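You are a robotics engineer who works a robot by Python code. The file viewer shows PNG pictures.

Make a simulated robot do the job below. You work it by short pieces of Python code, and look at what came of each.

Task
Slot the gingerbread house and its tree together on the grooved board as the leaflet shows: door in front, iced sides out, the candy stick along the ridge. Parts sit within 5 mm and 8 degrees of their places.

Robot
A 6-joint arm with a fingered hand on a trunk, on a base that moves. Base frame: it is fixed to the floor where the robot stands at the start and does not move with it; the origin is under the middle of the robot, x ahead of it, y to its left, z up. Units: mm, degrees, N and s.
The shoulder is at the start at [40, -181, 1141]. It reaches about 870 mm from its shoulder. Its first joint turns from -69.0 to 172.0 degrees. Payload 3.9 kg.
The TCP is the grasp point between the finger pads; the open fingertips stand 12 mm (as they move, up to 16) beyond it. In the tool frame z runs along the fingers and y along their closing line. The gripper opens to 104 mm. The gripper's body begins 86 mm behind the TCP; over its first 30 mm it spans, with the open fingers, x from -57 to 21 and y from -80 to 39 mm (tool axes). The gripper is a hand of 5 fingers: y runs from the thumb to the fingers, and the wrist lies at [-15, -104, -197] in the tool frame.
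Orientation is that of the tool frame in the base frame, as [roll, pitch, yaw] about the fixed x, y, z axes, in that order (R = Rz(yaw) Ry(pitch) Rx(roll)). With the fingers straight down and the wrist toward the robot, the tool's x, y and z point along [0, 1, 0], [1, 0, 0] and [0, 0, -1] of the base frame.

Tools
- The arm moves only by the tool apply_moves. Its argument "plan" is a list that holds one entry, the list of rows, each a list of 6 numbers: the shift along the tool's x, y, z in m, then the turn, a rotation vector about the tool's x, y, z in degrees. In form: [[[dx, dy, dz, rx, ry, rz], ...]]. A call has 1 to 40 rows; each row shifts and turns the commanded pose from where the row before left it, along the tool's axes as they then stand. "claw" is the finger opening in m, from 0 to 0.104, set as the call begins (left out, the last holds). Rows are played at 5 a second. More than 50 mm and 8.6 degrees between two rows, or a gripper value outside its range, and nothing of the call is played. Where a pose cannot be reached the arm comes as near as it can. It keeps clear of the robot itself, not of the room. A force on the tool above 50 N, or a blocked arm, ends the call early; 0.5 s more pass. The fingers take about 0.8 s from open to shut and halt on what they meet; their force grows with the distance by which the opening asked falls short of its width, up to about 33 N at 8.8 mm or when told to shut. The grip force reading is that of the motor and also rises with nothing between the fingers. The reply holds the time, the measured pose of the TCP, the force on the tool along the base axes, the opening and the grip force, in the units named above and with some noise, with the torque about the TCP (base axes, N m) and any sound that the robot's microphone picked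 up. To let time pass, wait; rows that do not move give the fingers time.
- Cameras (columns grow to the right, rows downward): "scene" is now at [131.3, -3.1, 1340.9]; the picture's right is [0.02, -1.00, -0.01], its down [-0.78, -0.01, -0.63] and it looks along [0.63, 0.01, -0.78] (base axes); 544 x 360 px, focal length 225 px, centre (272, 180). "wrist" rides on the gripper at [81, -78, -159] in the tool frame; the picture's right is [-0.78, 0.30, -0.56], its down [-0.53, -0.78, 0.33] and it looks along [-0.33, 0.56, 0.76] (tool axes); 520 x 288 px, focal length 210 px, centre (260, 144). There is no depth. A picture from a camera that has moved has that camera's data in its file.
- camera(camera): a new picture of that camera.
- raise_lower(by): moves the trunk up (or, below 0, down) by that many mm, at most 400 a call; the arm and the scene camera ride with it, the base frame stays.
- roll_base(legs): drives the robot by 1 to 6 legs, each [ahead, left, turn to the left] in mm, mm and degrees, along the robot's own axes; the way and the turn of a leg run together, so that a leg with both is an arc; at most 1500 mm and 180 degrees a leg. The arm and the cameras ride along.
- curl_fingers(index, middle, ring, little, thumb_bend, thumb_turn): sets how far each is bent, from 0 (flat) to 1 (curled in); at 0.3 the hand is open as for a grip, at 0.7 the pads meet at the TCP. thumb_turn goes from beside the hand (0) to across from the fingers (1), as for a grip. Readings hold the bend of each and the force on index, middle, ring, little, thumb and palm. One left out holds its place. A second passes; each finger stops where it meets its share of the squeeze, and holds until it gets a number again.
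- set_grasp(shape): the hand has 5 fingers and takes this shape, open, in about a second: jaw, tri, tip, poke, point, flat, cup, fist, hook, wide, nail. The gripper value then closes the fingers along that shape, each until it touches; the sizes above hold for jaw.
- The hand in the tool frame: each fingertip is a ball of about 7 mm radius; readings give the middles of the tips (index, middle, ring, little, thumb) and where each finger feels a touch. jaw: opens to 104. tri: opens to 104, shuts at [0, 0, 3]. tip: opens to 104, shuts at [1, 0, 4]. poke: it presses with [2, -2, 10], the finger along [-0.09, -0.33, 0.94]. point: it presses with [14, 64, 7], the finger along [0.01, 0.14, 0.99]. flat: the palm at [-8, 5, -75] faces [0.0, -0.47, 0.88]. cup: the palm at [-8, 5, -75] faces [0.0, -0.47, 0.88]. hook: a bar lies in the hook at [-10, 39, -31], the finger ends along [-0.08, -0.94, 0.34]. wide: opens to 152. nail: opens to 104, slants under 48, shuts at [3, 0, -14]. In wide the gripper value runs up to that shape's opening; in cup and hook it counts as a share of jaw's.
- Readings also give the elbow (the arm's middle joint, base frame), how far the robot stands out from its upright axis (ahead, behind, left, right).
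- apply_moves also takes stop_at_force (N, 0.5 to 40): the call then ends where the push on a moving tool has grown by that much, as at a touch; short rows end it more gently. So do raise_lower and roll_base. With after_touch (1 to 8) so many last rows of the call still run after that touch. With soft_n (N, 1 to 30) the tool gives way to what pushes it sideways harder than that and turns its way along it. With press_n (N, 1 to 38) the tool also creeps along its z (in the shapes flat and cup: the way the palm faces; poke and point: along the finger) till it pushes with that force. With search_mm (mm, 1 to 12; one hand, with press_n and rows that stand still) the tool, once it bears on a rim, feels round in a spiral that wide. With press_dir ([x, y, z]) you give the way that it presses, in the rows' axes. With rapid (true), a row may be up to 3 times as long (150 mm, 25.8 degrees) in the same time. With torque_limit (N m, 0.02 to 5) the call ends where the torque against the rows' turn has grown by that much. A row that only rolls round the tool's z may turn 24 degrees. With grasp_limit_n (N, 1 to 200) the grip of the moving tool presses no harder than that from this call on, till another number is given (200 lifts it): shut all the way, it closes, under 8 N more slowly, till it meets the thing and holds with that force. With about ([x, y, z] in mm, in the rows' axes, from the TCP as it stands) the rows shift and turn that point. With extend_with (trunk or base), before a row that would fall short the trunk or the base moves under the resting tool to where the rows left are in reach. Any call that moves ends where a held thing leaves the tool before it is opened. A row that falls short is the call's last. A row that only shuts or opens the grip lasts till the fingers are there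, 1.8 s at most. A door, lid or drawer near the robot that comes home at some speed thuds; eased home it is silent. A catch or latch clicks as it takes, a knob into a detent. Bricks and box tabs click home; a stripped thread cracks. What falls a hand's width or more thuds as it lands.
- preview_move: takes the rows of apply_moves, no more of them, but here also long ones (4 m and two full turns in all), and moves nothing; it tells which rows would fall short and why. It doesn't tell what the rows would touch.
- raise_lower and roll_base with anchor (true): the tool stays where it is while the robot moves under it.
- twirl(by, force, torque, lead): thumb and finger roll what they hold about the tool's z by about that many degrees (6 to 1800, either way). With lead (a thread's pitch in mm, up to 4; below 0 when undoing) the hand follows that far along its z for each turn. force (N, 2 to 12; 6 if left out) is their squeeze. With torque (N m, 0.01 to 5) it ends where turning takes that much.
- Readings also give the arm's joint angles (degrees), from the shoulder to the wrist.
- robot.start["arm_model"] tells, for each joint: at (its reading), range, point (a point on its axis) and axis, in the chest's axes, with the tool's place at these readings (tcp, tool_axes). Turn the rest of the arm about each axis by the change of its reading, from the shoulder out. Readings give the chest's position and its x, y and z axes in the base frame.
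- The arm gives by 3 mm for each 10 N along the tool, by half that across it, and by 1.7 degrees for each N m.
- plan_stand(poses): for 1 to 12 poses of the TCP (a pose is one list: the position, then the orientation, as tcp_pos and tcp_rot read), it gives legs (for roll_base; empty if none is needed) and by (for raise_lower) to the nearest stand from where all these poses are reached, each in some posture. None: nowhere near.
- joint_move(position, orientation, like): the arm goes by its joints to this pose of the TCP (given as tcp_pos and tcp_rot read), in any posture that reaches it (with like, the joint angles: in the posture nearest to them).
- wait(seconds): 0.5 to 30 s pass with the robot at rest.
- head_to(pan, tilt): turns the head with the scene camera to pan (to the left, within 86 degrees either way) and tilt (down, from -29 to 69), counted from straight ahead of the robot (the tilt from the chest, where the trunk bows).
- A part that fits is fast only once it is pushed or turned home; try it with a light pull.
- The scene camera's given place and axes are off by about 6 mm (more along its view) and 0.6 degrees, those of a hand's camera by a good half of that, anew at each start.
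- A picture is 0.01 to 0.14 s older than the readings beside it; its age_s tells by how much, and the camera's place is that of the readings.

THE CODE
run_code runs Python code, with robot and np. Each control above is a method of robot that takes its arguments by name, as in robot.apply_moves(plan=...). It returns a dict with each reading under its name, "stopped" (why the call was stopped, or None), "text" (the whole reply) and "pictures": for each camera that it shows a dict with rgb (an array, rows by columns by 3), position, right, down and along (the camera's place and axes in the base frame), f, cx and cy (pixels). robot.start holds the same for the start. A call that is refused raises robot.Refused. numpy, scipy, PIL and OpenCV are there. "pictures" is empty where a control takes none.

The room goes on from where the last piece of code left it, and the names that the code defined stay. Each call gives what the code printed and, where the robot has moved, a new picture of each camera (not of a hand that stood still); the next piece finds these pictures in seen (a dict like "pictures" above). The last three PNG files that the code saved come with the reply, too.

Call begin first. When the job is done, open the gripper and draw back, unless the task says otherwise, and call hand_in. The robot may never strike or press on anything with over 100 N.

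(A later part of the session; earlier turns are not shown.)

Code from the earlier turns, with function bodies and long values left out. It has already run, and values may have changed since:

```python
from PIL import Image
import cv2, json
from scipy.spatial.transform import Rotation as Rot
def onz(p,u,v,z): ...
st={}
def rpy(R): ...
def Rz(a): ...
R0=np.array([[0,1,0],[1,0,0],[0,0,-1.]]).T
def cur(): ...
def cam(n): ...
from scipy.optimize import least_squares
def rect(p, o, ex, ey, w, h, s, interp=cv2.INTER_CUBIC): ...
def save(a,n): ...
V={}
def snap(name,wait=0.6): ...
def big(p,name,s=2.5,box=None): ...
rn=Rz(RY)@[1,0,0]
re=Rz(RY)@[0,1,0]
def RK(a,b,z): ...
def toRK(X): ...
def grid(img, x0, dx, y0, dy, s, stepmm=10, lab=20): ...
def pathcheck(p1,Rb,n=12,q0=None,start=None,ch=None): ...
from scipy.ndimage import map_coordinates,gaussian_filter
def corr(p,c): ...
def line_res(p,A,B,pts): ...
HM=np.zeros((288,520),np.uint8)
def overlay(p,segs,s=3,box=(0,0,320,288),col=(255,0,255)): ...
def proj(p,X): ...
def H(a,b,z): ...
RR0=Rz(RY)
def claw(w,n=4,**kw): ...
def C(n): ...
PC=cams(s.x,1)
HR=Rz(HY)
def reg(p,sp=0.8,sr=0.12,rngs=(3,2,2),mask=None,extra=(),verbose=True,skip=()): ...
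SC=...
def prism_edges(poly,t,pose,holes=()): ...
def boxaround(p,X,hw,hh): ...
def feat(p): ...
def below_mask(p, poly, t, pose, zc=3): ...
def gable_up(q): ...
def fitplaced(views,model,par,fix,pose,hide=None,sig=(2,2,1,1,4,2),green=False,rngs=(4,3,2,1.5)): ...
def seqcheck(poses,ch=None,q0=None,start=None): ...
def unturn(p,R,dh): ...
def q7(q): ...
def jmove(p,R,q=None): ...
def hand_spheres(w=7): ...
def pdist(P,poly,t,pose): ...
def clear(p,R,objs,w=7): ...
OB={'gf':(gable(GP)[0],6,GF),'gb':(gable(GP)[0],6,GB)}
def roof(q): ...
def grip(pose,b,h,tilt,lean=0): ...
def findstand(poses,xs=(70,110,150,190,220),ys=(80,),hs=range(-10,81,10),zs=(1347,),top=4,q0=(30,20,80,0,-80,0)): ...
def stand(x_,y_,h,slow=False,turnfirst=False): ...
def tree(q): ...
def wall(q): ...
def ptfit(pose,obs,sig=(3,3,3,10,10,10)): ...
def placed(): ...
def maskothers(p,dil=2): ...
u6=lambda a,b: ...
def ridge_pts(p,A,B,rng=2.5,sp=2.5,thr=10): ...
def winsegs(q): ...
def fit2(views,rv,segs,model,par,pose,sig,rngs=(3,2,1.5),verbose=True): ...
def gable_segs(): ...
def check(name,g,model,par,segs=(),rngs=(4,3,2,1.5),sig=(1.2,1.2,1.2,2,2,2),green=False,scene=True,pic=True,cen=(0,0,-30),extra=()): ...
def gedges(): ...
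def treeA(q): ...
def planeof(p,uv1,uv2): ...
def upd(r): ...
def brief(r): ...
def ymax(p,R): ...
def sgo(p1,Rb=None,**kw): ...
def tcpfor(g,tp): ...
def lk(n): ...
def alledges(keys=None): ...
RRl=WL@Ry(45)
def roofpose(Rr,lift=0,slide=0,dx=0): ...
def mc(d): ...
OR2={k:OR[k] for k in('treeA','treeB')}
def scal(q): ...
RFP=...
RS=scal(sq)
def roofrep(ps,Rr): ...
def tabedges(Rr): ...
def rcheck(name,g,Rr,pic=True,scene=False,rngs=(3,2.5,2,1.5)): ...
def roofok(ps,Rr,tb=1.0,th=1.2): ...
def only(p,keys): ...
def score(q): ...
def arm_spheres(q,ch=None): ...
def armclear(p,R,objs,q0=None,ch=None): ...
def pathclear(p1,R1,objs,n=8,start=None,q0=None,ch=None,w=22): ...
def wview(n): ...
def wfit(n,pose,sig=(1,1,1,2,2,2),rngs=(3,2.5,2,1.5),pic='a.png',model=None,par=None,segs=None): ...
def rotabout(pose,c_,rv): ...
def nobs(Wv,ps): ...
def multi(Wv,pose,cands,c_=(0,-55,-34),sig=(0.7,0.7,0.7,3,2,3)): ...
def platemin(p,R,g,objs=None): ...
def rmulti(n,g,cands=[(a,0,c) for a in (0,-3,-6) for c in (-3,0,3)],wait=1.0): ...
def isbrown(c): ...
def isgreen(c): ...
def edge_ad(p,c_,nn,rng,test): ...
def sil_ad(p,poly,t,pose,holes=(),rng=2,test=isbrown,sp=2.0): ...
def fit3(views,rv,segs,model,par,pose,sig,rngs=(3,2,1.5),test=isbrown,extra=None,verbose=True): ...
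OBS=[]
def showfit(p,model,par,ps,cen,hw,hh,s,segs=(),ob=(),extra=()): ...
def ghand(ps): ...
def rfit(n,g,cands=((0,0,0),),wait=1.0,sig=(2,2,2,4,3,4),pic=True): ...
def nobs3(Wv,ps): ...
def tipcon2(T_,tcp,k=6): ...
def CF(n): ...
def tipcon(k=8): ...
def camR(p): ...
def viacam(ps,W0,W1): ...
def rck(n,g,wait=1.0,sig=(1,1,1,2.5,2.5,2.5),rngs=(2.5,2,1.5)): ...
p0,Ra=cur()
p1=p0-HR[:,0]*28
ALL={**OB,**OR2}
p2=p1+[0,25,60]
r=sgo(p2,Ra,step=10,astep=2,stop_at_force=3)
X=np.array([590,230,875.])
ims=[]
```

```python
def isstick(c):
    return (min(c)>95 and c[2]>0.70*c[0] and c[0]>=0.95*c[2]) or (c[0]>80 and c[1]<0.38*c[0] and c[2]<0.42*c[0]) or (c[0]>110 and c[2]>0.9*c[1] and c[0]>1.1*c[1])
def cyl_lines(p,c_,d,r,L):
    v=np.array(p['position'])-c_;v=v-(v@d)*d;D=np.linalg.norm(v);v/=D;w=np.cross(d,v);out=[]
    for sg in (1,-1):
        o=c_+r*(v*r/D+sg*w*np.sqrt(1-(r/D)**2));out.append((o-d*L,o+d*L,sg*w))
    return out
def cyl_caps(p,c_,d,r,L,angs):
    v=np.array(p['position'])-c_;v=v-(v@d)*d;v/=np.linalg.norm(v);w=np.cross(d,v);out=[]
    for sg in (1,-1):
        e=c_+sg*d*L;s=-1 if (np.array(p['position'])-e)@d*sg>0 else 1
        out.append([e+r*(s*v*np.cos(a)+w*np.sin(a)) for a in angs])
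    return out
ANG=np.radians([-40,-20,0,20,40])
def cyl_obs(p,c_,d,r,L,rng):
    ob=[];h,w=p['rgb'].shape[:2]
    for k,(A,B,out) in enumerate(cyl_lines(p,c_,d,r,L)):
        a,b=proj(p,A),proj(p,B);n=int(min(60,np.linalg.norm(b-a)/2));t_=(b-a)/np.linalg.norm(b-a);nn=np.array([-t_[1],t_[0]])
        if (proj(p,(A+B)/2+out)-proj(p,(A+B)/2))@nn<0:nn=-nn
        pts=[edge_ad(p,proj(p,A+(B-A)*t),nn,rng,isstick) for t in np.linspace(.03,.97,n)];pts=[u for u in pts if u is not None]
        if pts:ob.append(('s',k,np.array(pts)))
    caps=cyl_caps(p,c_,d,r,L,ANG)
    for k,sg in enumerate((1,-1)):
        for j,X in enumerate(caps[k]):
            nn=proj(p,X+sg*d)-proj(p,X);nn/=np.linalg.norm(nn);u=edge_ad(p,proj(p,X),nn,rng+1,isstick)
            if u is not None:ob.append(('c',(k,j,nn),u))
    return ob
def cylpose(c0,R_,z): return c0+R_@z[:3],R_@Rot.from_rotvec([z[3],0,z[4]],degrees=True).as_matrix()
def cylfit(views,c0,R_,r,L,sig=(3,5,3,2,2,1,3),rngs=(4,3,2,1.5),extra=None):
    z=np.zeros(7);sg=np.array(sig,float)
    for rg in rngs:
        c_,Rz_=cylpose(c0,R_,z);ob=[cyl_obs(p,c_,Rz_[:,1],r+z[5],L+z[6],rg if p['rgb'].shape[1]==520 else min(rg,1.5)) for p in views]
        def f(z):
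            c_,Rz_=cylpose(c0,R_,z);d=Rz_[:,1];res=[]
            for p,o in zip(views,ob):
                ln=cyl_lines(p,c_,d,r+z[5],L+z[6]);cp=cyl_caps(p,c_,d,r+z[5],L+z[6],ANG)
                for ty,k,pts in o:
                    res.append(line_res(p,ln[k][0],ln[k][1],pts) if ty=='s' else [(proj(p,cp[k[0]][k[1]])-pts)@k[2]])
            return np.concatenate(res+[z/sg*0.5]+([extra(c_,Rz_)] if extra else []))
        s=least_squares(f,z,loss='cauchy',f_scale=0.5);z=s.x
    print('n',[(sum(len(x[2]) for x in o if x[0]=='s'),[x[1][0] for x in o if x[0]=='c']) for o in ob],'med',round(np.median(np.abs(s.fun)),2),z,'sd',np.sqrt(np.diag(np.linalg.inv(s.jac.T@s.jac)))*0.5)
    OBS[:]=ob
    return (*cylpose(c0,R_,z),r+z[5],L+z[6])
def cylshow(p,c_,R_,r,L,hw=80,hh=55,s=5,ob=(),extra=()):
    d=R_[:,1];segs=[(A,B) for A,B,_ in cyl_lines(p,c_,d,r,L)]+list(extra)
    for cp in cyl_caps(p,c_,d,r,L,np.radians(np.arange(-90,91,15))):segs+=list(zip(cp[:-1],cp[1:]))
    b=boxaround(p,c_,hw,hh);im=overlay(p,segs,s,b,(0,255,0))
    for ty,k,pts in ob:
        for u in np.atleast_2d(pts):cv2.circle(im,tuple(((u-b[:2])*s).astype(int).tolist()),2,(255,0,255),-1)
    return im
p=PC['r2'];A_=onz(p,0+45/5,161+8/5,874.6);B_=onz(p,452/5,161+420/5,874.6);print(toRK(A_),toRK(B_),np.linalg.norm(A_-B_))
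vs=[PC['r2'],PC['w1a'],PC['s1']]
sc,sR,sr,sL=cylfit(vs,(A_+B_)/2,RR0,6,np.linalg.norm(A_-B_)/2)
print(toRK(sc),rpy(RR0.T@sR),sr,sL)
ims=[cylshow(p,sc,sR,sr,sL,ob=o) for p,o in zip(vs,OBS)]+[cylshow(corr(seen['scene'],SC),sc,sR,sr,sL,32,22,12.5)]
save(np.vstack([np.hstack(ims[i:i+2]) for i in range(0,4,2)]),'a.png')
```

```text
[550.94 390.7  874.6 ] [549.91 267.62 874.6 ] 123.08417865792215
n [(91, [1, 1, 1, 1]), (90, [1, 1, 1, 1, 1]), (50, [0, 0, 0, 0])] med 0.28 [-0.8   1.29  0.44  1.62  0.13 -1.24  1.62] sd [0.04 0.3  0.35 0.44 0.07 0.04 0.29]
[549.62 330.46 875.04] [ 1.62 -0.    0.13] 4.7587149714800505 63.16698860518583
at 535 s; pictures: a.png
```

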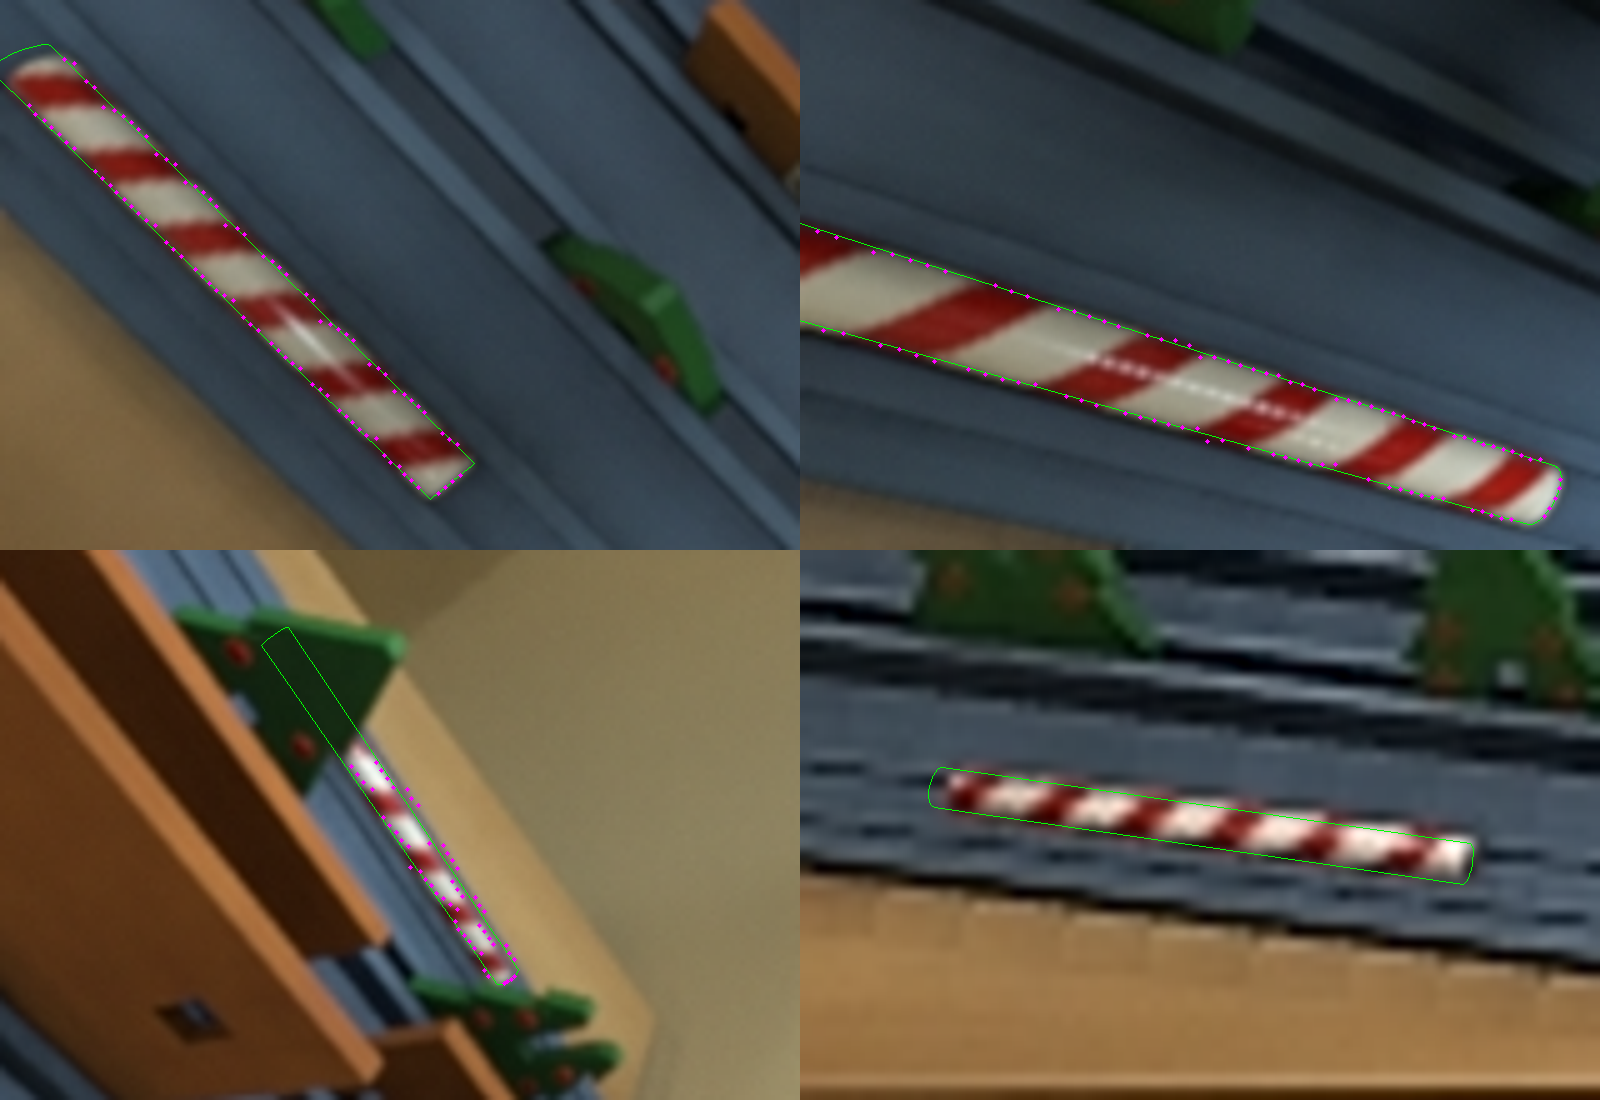

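```python
sc=RK(549.7,329,873.6);sr=5.0;sL=61
pS=sc+[0,0,8];RS_=RR0@R0
RQ=HR@Rz(-90)@R0;pQ=H(0,0,136)
RQ2=HR@Rz(90)@R0
print(pS,pQ,clear(pS,RS_,OR2,20),ymax(pS,RS_))
print('pick');o=findstand([(pS+[0,0,160],RS_),(pS,RS_)],xs=(0,40,85,130),ys=(55,80),hs=range(10,71,10))
print('place -80');o=findstand([(pQ+[0,0,50],RQ),(pQ,RQ)],xs=(40,85,130,170),ys=(55,80,108),hs=range(-10,51,10))
print('place 100');o=findstand([(pQ+[0,0,50],RQ2),(pQ,RQ2)],xs=(40,85,130,170),ys=(55,80,108),hs=range(-10,51,10))
print('both');o=findstand([(pS,RS_),(pS+[0,0,170],RS_),(pQ+[0,0,50],RQ),(pQ,RQ)],xs=(40,85,130,170),ys=(55,80,108),hs=range(0,51,8))
```

```text
[598.76 227.82 881.6 ] [ 745.37 -120.62 1018.23] {'treeA': (16.0, 'index'), 'treeB': (13.7, 'little'), 'rails': (-8.4, 'middle'), 'table': (8.6, 'middle'), 'board': (229.1, 'little')} 349.8443604774208
pick
(13, 0, 80, 50, 1347, [array([  26.,    9.,   98.,  -23., -102.,   48.]), array([ 16.,   7.,  80., -25., -78.,  61.])])
(12, 0, 55, 50, 1347, [array([  29.,    5.,   94.,  -27., -100.,   48.]), array([ 20.,   4.,  76., -28., -77.,  61.])])
(11, 40, 80, 50, 1347, [array([  22.,    4.,  104.,  -29., -104.,   46.]), array([ 12.,   3.,  87., -29., -80.,  60.])])
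(8, 40, 55, 50, 1347, [array([  25.,    0.,  100.,  -32., -102.,   46.]), array([ 15.,   0.,  83., -32., -79.,  61.])])
place -80
(16, 40, 80, 20, 1347, [array([ 59.,   9.,  40., -33., -99.,  86.]), array([ 57.,   9.,  34., -32., -93.,  91.])])
(16, 40, 108, 20, 1347, [array([ 58.,  12.,  41., -31., -99.,  84.]), array([ 56.,  12.,  36., -30., -92.,  89.])])
(15, 40, 55, 20, 1347, [array([ 61.,   7.,  38., -34., -99.,  88.]), array([ 59.,   7.,  32., -33., -93.,  93.])])
(9, 85, 108, 10, 1347, [array([  56.,    1.,   48.,  -37., -100.,   81.]), array([ 53.,   1.,  43., -37., -95.,  86.])])
place 100
(12, 130, 55, 30, 1347, [array([  31.,   53.,   80.,   87., -103.,  -67.]), array([  28.,   50.,   76.,   83., -100.,  -72.])])
(12, 130, 80, 30, 1347, [array([  29.,   56.,   78.,   89., -103.,  -70.]), array([ 27.,  53.,  74.,  85., -99., -75.])])
(12, 130, 108, 30, 1347, [array([  29.,   59.,   75.,   91., -103.,  -73.]), array([  26.,   56.,   71.,   87., -100.,  -78.])])
(11, 170, 55, 30, 1347, [array([ 17.,  64.,  93.,  98., -92., -62.]), array([ 14.,  59.,  90.,  94., -90., -66.])])
both
(1, 40, 108, 40, 1347, [array([ 15.,  -5.,  83., -34., -74.,  53.]), array([ 26.,  -7., 101., -35., -99.,  37.]), array([  33.,   42.,   71.,   -3., -114.,   92.]), array([  30.,   40.,   67.,   -3., -108.,   95.])])
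(1, 40, 108, 48, 1347, [array([  9.,   3.,  90., -28., -79.,  58.]), array([  22.,    5.,  108.,  -27., -106.,   44.]), array([   9.,   64.,   84.,   30., -114.,  113.]), array([   9.,   58.,   79.,   23., -109.,  112.])])
(-2, 40, 80, 40, 1347, [array([ 18.,  -8.,  78., -37., -73.,  54.]), array([ 29., -10.,  96., -38., -97.,  39.]), array([  36.,   38.,   69.,   -8., -115.,   91.]), array([  33.,   36.,   66.,   -7., -109.,   95.])])
(-3, 40, 80, 48, 1347, [array([ 13.,   0.,  85., -31., -79.,  59.]), array([  25.,    1.,  103.,  -31., -104.,   44.]), array([  17.,   56.,   82.,   19., -118.,  108.]), array([  15.,   52.,   77.,   15., -112.,  109.])])
at 535 s; pictures: none, as the robot has not moved
```

```python
r=upd(robot.raise_lower(by=200));brief(r);print(st['chest position'],st['trunk travel left (down, up)'])
bx,by,bh=st['robot x, y, heading']
def premove(p,R,tx,ty,th):
    bx,by,bh=st['robot x, y, heading'];D=Rz(bh-th)
    return np.array([bx,by,0])+D@(np.array(p)-[tx,ty,0]),D@R
pa,Ra_=premove(pS+[0,0,190],RS_,5,70,50);print(pa,rpy(Ra_))
print(pathcheck(pa,Ra_,n=20));pathclear(pa,Ra_,ALL,w=17)
```

```text
t 537.7 pos [657.0, -84.3, 1241.9] rot [-95.4, -45.9, -72.2] F [0.0, -0.2, -0.6] w 15.1 gf 0.1 ff [0.0, 0.0, 0.0, 0.0, 0.0, 0.0] stop None q [28.9, 5.3, 0.0, 114.4, -27.6, -88.4, 148.7]
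[-22.5, 38.7, 1345.6] [-451.0, 6.0]
[ 599.01  -88.44 1071.6 ] [180.     0.    51.63]
(np.float64(7.9), array([  30.13,    6.5 ,   98.34,  -26.02, -105.67,   45.59]))
arm (273, 'table', 'elbow', np.float64(0.75)) hand (89.6, 'rl', 'index', np.float64(1.0)) q [  30.    7.   98.  -26. -106.   46.]
at 538 s; pictures: scene, wrist
```

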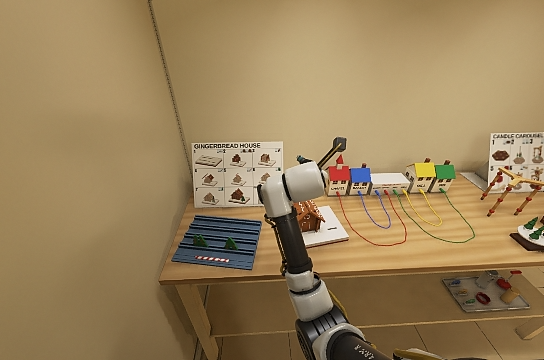

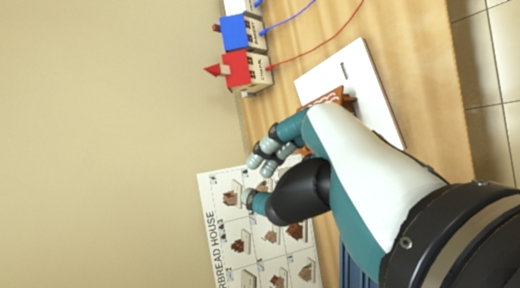

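```python
r=sgo(pa,Ra_,step=25,astep=6)
snap('h1',0.8);big(V['h1'],'w.png',2.4)
Wc=reg(C('h1'),mask=HM)
segs=prism_edges(*OB['rl'],())+prism_edges(*OB['rr'],())
save(overlay(Wc,segs,7,boxaround(Wc,H(0,0,90),75,65)),'a.png')
```

```text
t 542.0 pos [596.8, -87.2, 1071.9] rot [-180.0, 0.2, 51.7] F [-0.1, -0.6, 0.7] w 15.1 gf 0.1 ff [0.0, 0.0, 0.0, 0.1, 0.1, 0.1] stop None q [30.2, 5.7, 0.0, 99.2, -27.3, -106.4, 44.9]
reg 73 0.05 [ 1.18  0.88 -0.22  0.06 -0.01  0.01]
at 543 s; pictures: scene, wrist, w.png, a.png
```

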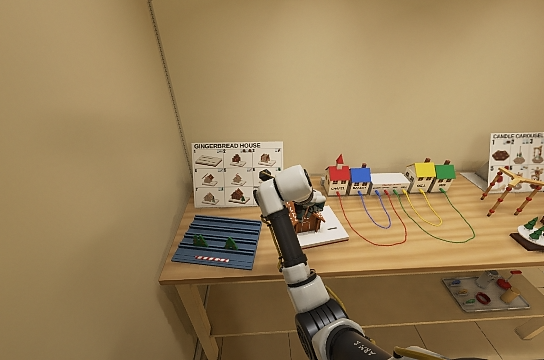

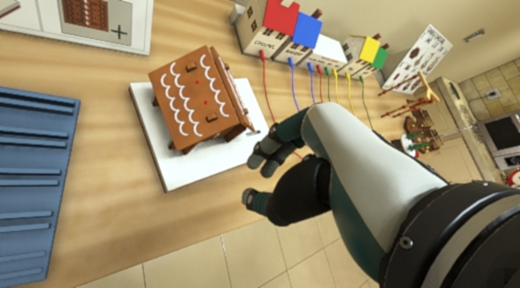

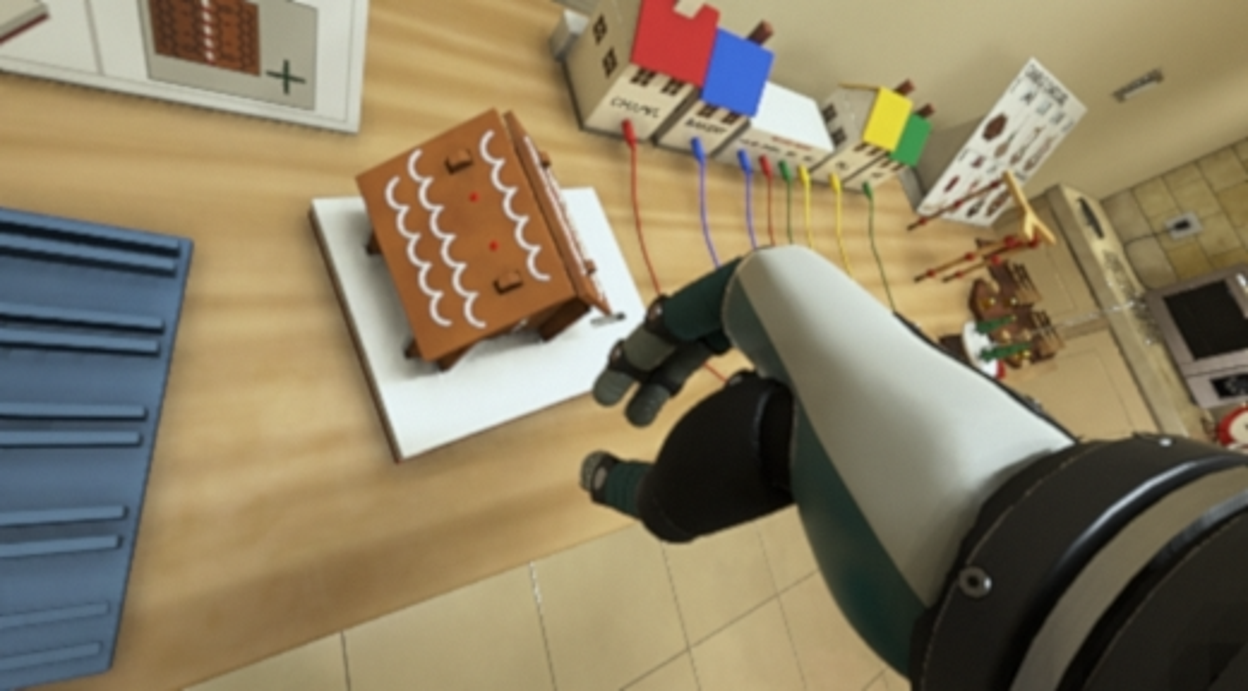

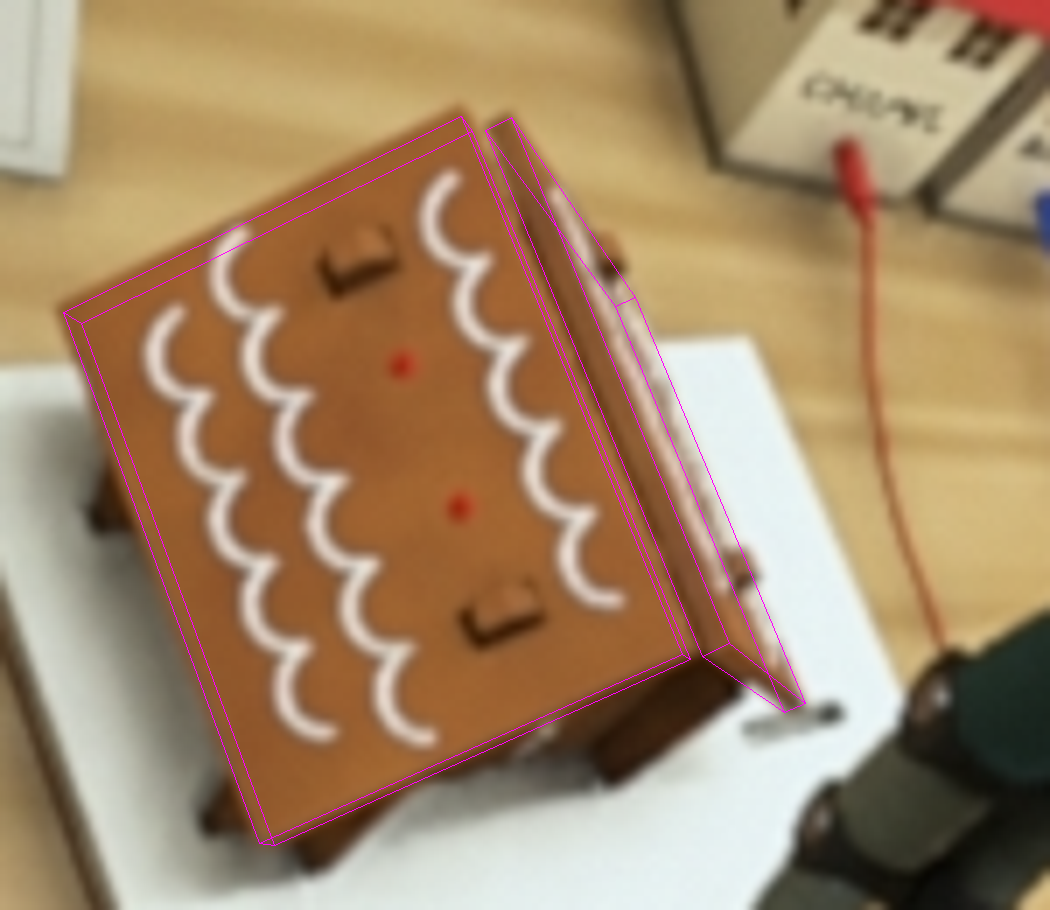

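```python
Wc['hmask']=wview('h1')['mask']
W2=reg(C('rl21'),mask=HM);W2['mask']=wview('rl21')['mask']
ps=fit3([Wc,W2],Wc,RS,roof,RFP,OB['rl'][2],(1.5,1.5,1.5,1,1,1),(2,2,1.5));roofrep(ps,RRl);OB['rl']=(roof(RFP)[0],6,ps);ALL={**OB,**OR2}
r=stand(5,70,50,turnfirst=True)
print(toRK(cur()[0]))
r=sgo(pS+[0,0,90],RS_,step=20)
snap('k1',0.8);big(V['k1'],'w.png',2.4)
c1,R1,r1,L1=cylfit([C('k1')],sc,RR0,5,61,sig=(3,3,0.5,0.1,1,0.3,1));print(toRK(c1))
save(cylshow(C('k1'),c1,R1,r1,L1,110,80,5,OBS[0]),'a.png')
```

```text
reg 73 0.08 [ 0.54 -0.22 -0.1  -0.32  0.1   0.01]
fit n [80, 15] 64 med 0.35 [-1.57  0.72  2.12 -1.13  2.51 -0.34] sd [0.85 0.39 0.32 0.24 0.39 0.52]
   hole b=40: lift 4.3  along ridge -0.9  up slope -0.1
   hole b=-40: lift 4.7  along ridge -0.9  up slope 1.5
   rot (normal, ridge, slope axes) [-1.13  2.51 -0.34]
t 545.7 pos [596.3, 226.2, 1073.9] rot [-179.9, 0.3, 79.9] F [0.5, 0.1, 0.8] w 15.1 gf 0.1 ff [0.0, 0.1, 0.0, 0.0, 0.0, 0.0] stop None q [30.3, 5.8, 0.0, 99.1, -27.1, -106.6, 44.9]
[6.9, 68.7, 50.0]
[ 547.56  326.98 1073.9 ]
t 547.7 pos [597.3, 227.2, 972.2] rot [179.9, 0.1, 79.8] F [0.4, 0.6, 0.0] w 15.1 gf 0.0 ff [0.0, 0.0, 0.0, 0.0, 0.0, 0.0] stop None q [21.5, 5.0, 0.0, 91.6, -26.7, -92.1, 53.1]
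n [(61, [0, 0, 0, 0, 0, 1, 1, 1, 1, 1])] med 0.11 [ 0.34  1.36  0.01 -0.    0.02 -0.27  0.72] sd [0.19 0.3  0.5  0.1  0.17 0.1  0.28]
[550.04 330.36 873.61]
at 549 s; pictures: scene, wrist, w.png, a.png
```

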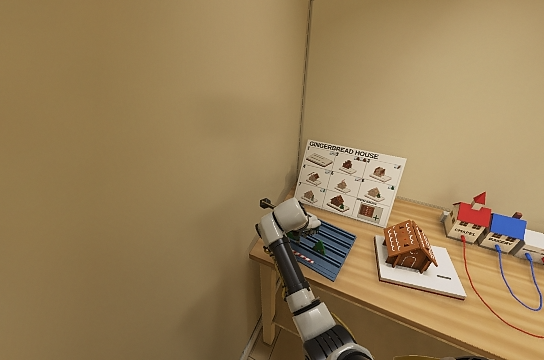

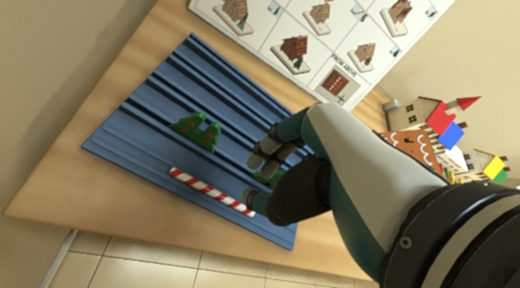

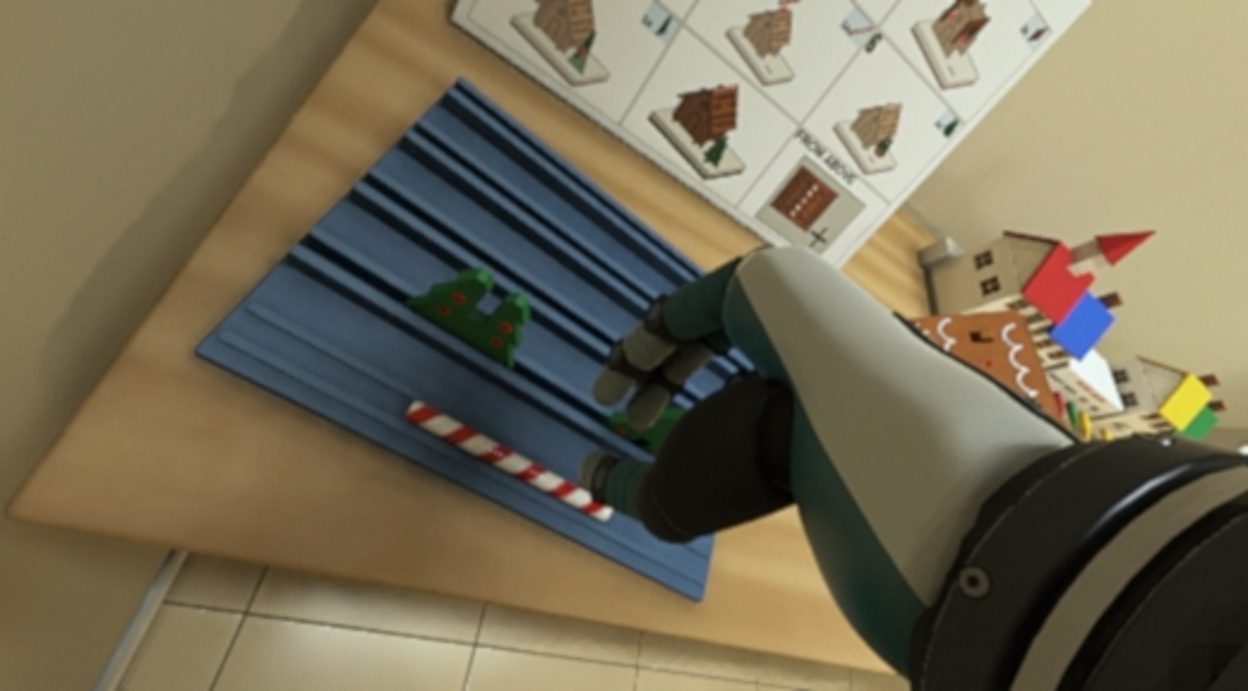

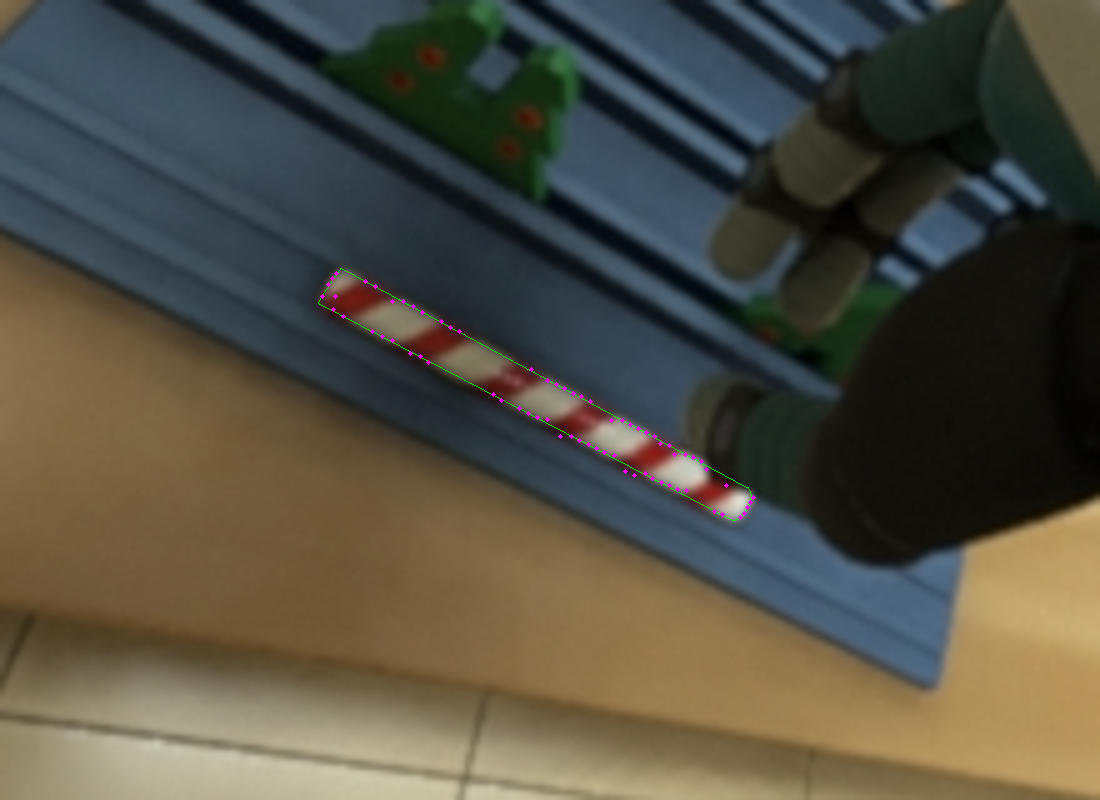

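```python
Sx=cam('scene');Sc=reg(corr(Sx,SC),sp=1.5,sr=0.15,rngs=(1.5,1.5))
nom=roofpose(RRl,1.0,1,-1)
for n in ('rl20','rl21','h1'):
    Wm=dict(CF(n));Wm['position']=(np.array(C(n)['position'])+Wm['position'])/2
    Wc=reg(Wm,mask=HM);Wc['hmask']=wview(n)['mask'];Wc['mask']=Wc['hmask']
    ps=fit3([Wc],Wc,RS,roof,RFP,nom,(1.5,1.5,1.5,1,1,1),(2,2,1.5));roofrep(ps,RRl)
    if n=='h1':save(showfit(Wc,roof,RFP,ps,(0,0,-45),75,65,7,RS,OBS[0]),'a.png')
    if n=='rl20':save(showfit(Wc,roof,RFP,nom,(0,0,-10),75,65,7,RS,OBS[0],extra=prism_edges(*OB['rr'],())),'c.png')
segs=prism_edges(roof(RFP)[0],6,nom,())+prism_edges(*OB['rr'],())
save(overlay(Sc,segs,14,boxaround(Sc,H(0,0,70),40,35)),'b.png')
```

```text
reg 58 0.09 [-0.34 -0.28 -0.08 -0.08  0.06 -0.01]
reg 73 0.12 [ 0.63 -0.97  0.05 -0.05  0.3   0.02]
fit n [27] 29 med 0.21 [-0.3   2.22  0.2  -0.22 -0.32  0.77] sd [0.85 1.97 0.82 0.4  0.32 0.31]
   hole b=40: lift 1.7  along ridge 1.1  up slope -1.2
   hole b=-40: lift 0.6  along ridge 1.1  up slope -0.9
   rot (normal, ridge, slope axes) [-0.22 -0.32  0.77]
reg 73 0.09 [ 0.59 -0.41 -0.03 -0.05  0.14  0.02]
fit n [18] 11 med 0.18 [-0.85  1.38  0.54 -0.55 -1.07  0.79] sd [1.58 2.81 1.17 0.84 1.08 0.63]
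   hole b=40: lift 1.8  along ridge 0.1  up slope -1.1
   hole b=-40: lift 0.7  along ridge 0.1  up slope -0.3
   rot (normal, ridge, slope axes) [-0.55 -1.07  0.79]
reg 72 0.05 [ 0.45 -0.   -0.05 -0.   -0.18 -0.05]
fit n [79] 64 med 0.28 [-3.53  0.01  2.27 -1.06  2.08 -0.7 ] sd [1.11 0.42 0.37 0.25 0.46 0.49]
   hole b=40: lift 5.2  along ridge -1.6  up slope 0.1
   hole b=-40: lift 6.2  along ridge -1.6  up slope 1.6
   rot (normal, ridge, slope axes) [-1.06  2.08 -0.7 ]
at 549 s; pictures: c.png, a.png, b.png
```

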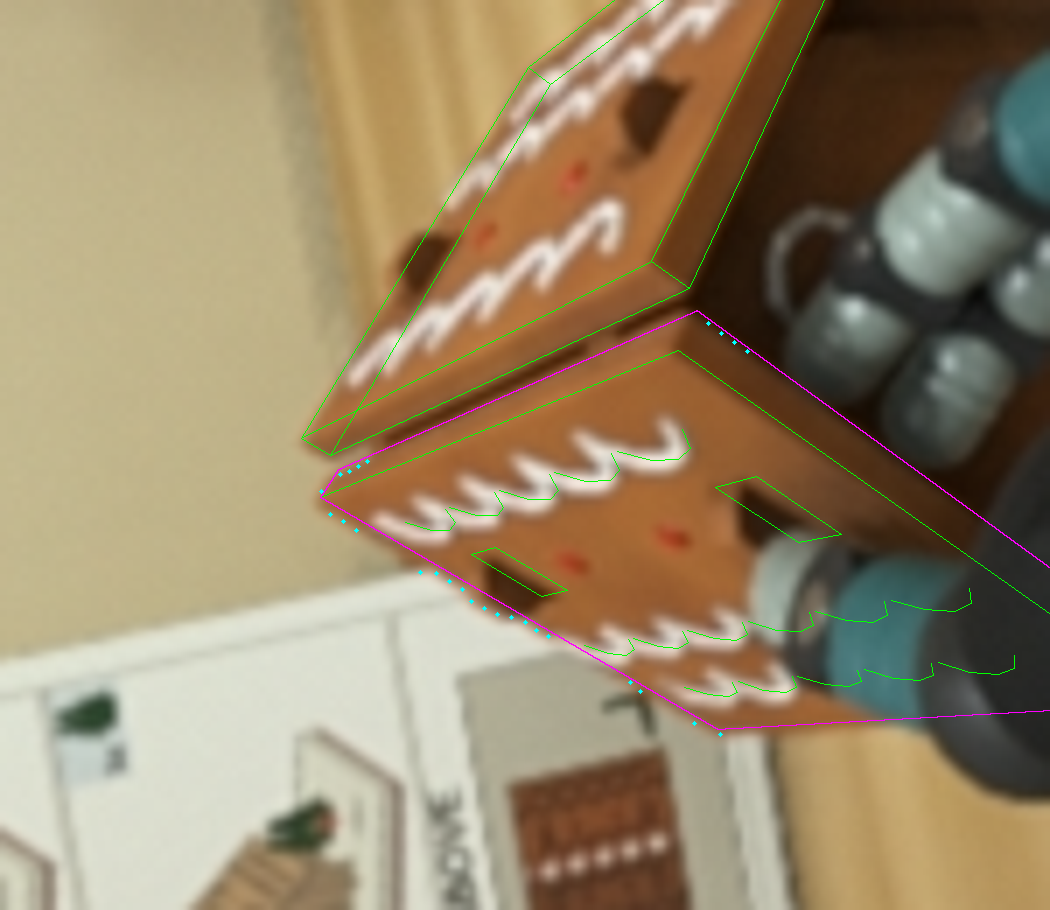

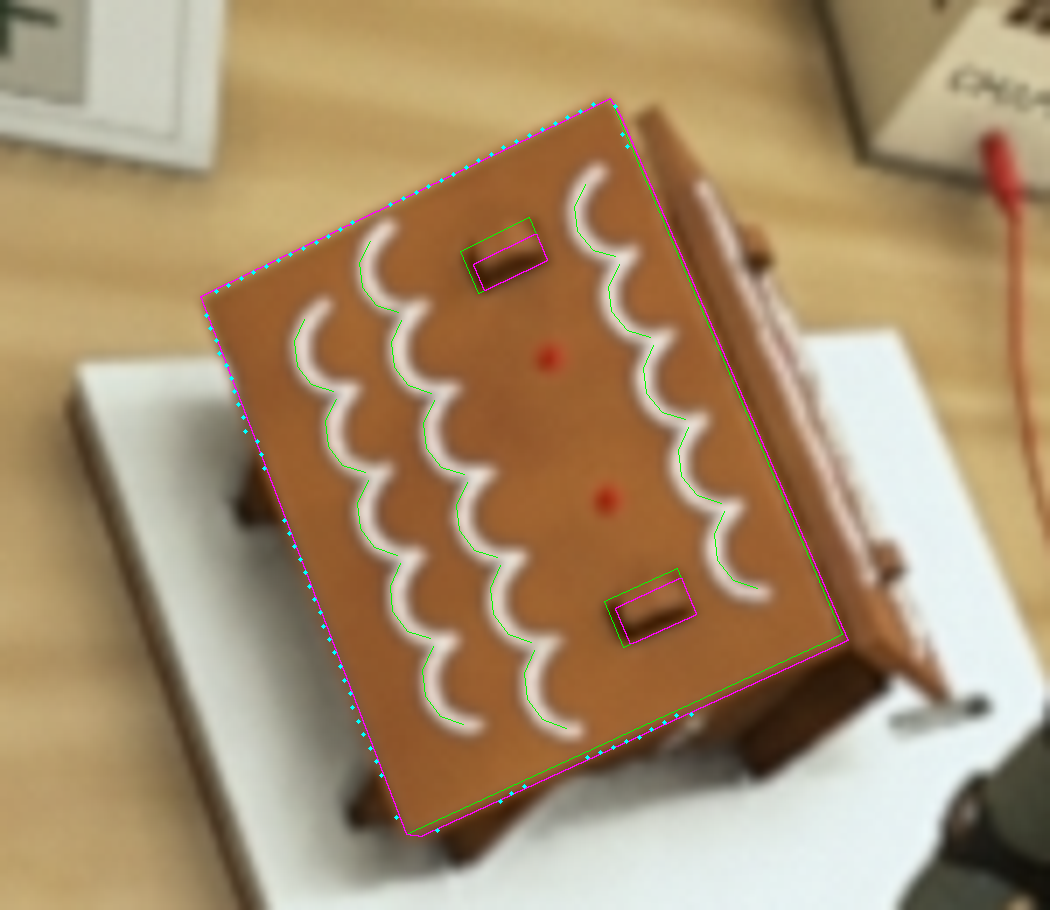

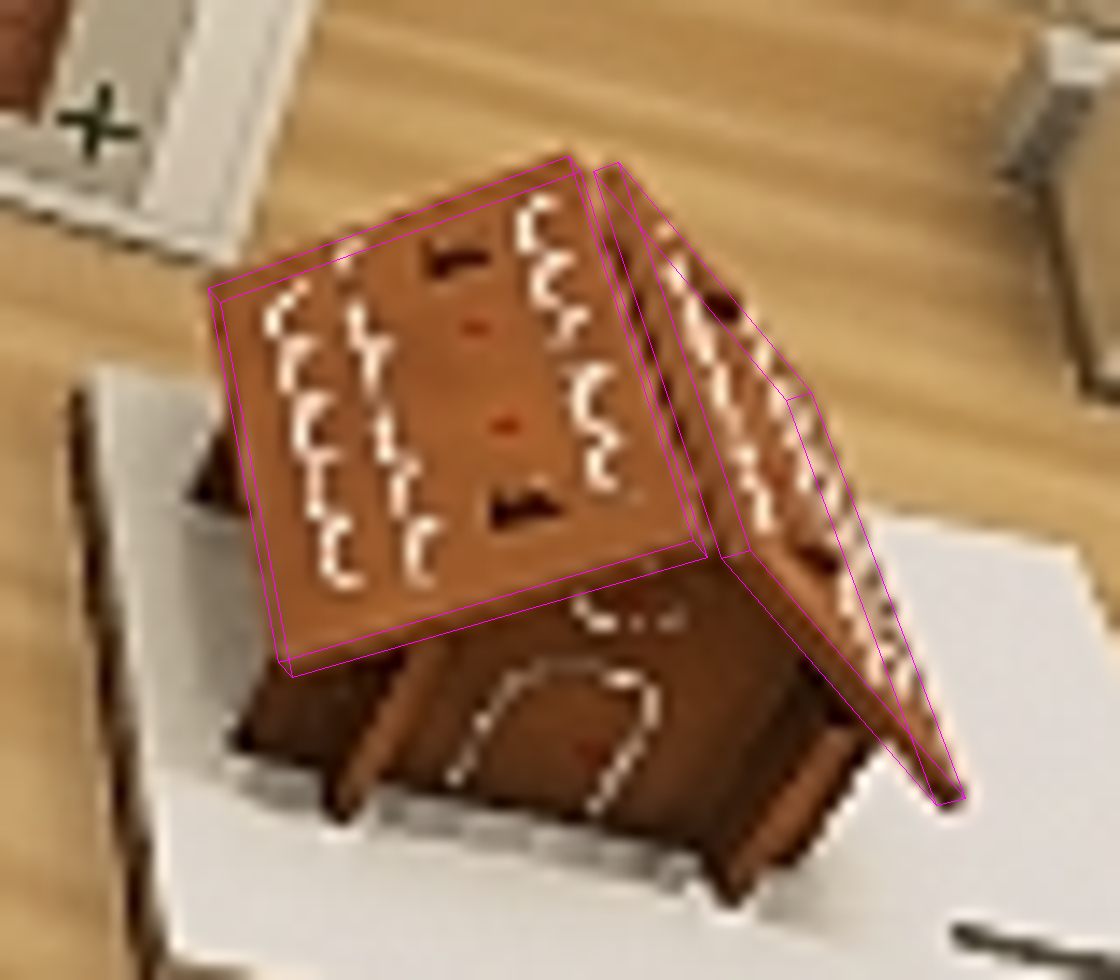

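```python
OB['rl']=(roof(RFP)[0],6,roofpose(RRl,1.2,1,-0.3));ALL={**OB,**OR2}
def prof(p,z,b0,b1,a0=525,a1=575):
    aa=np.arange(a0,a1,0.25);out=[]
    for a in aa:
        U=proj(p,np.array([RK(a,b,z) for b in np.linspace(b0,b1,25)]))
        out.append(map_coordinates(p['rgb'][...,2].astype(float),[U[:,1]-.5,U[:,0]-.5],order=1).mean())
    return aa,np.array(out)
ims=[]
for n,p in (('k1',C('k1')),('w1a',PC['w1a']),('r2',PC['r2']),('s1',PC['s1']),('h1',C('h1')),('rl21',C('rl21'))):
    print(n,toRK(p['position']))
    im=grid(rect(p,RK(580,300,868.6),-re,-rn,130,60,6),300,-1,580,-1,6,5,10);ims.append(np.clip(im.astype(float)*1.7,0,255).astype(np.uint8))
save(np.vstack([np.hstack(ims[i:i+2]) for i in range(0,6,2)]),'a.png')
```

```text
k1 [ 467.3   409.43 1133.04]
w1a [ 530.26  394.54 1096.69]
r2 [ 566.9   264.64 1204.1 ]
s1 [ 825.27  222.83 1133.08]
h1 [ 570.01  126.07 1235.15]
rl21 [ 519.53  -27.03 1167.51]
at 549 s; pictures: a.png
```

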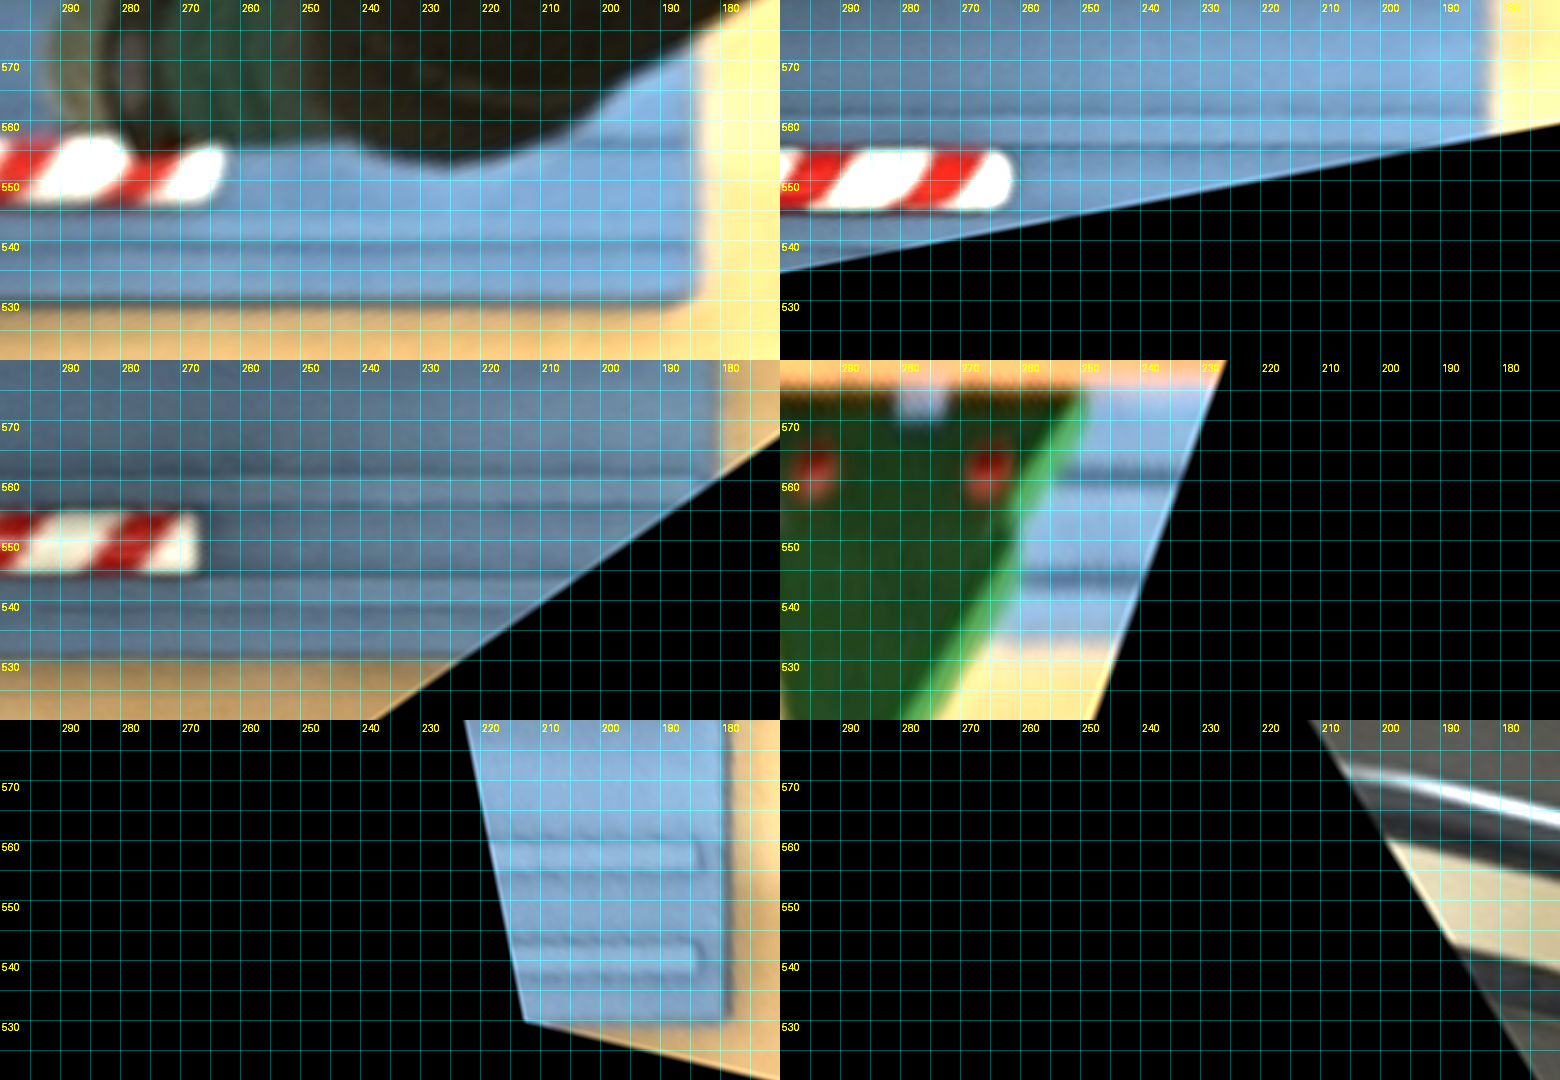

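```python
r=claw(20,3);r=claw(17,3);print(st['fingertips'],st['gripper_width'])
pS=RK(550,330,881.5)
r=sgo(pS+[0,0,16],RS_,step=12,stop_at_force=3)
def ck(n,wait=0.8):
    snap(n,wait);return CF(n)
Wv=ck('k2');Wv['mask']=wview('k2')['mask']*0
c1,R1,r1,L1=cylfit([Wv],RK(550,330,873.6),RR0,4.9,61.3,sig=(3,3,0.7,0.1,1,0.2,0.7));print(toRK(c1),toRK(cur()[0]),rpy(RS_.T@cur()[1]))
p0,Ra=cur();print([((p0+Ra@t-c1)@R1).round(1) for t in np.array(st['fingertips'])[[0,1,4]]])
save(cylshow(Wv,c1,R1,r1,L1,100,75,6,OBS[0]),'a.png')
```

```text
[[10.0, 15.0, 3.9], [-9.2, 16.1, 4.0], [-24.4, -7.0, -56.1], [-36.6, -8.0, -61.7], [0.2, -17.0, 2.9]] 16.5
t 553.8 pos [601.9, 229.1, 897.0] rot [179.9, 0.1, 79.8] F [-0.1, 0.6, -0.5] w 16.5 gf 0.1 ff [0.0, 0.0, 0.0, 0.1, 0.1, 0.0] stop None q [18.5, 4.6, 0.0, 81.1, -27.5, -80.2, 59.5]
n [(25, [0, 0, 0, 0, 0])] med 0.15 [ 0.27  0.05 -0.02 -0.    0.31 -0.14  0.  ] sd [0.65 0.74 0.7  0.1  0.79 0.12 0.68]
[550.27 330.05 873.58] [552.47 330.8  897.4 ] [-0.2  -0.1   0.13]
[array([17.3, 10.6, 20. ]), array([18.3, -8.6, 19.9]), array([-14.8,   1.1,  20.9])]
at 555 s; pictures: scene, wrist, a.png
```

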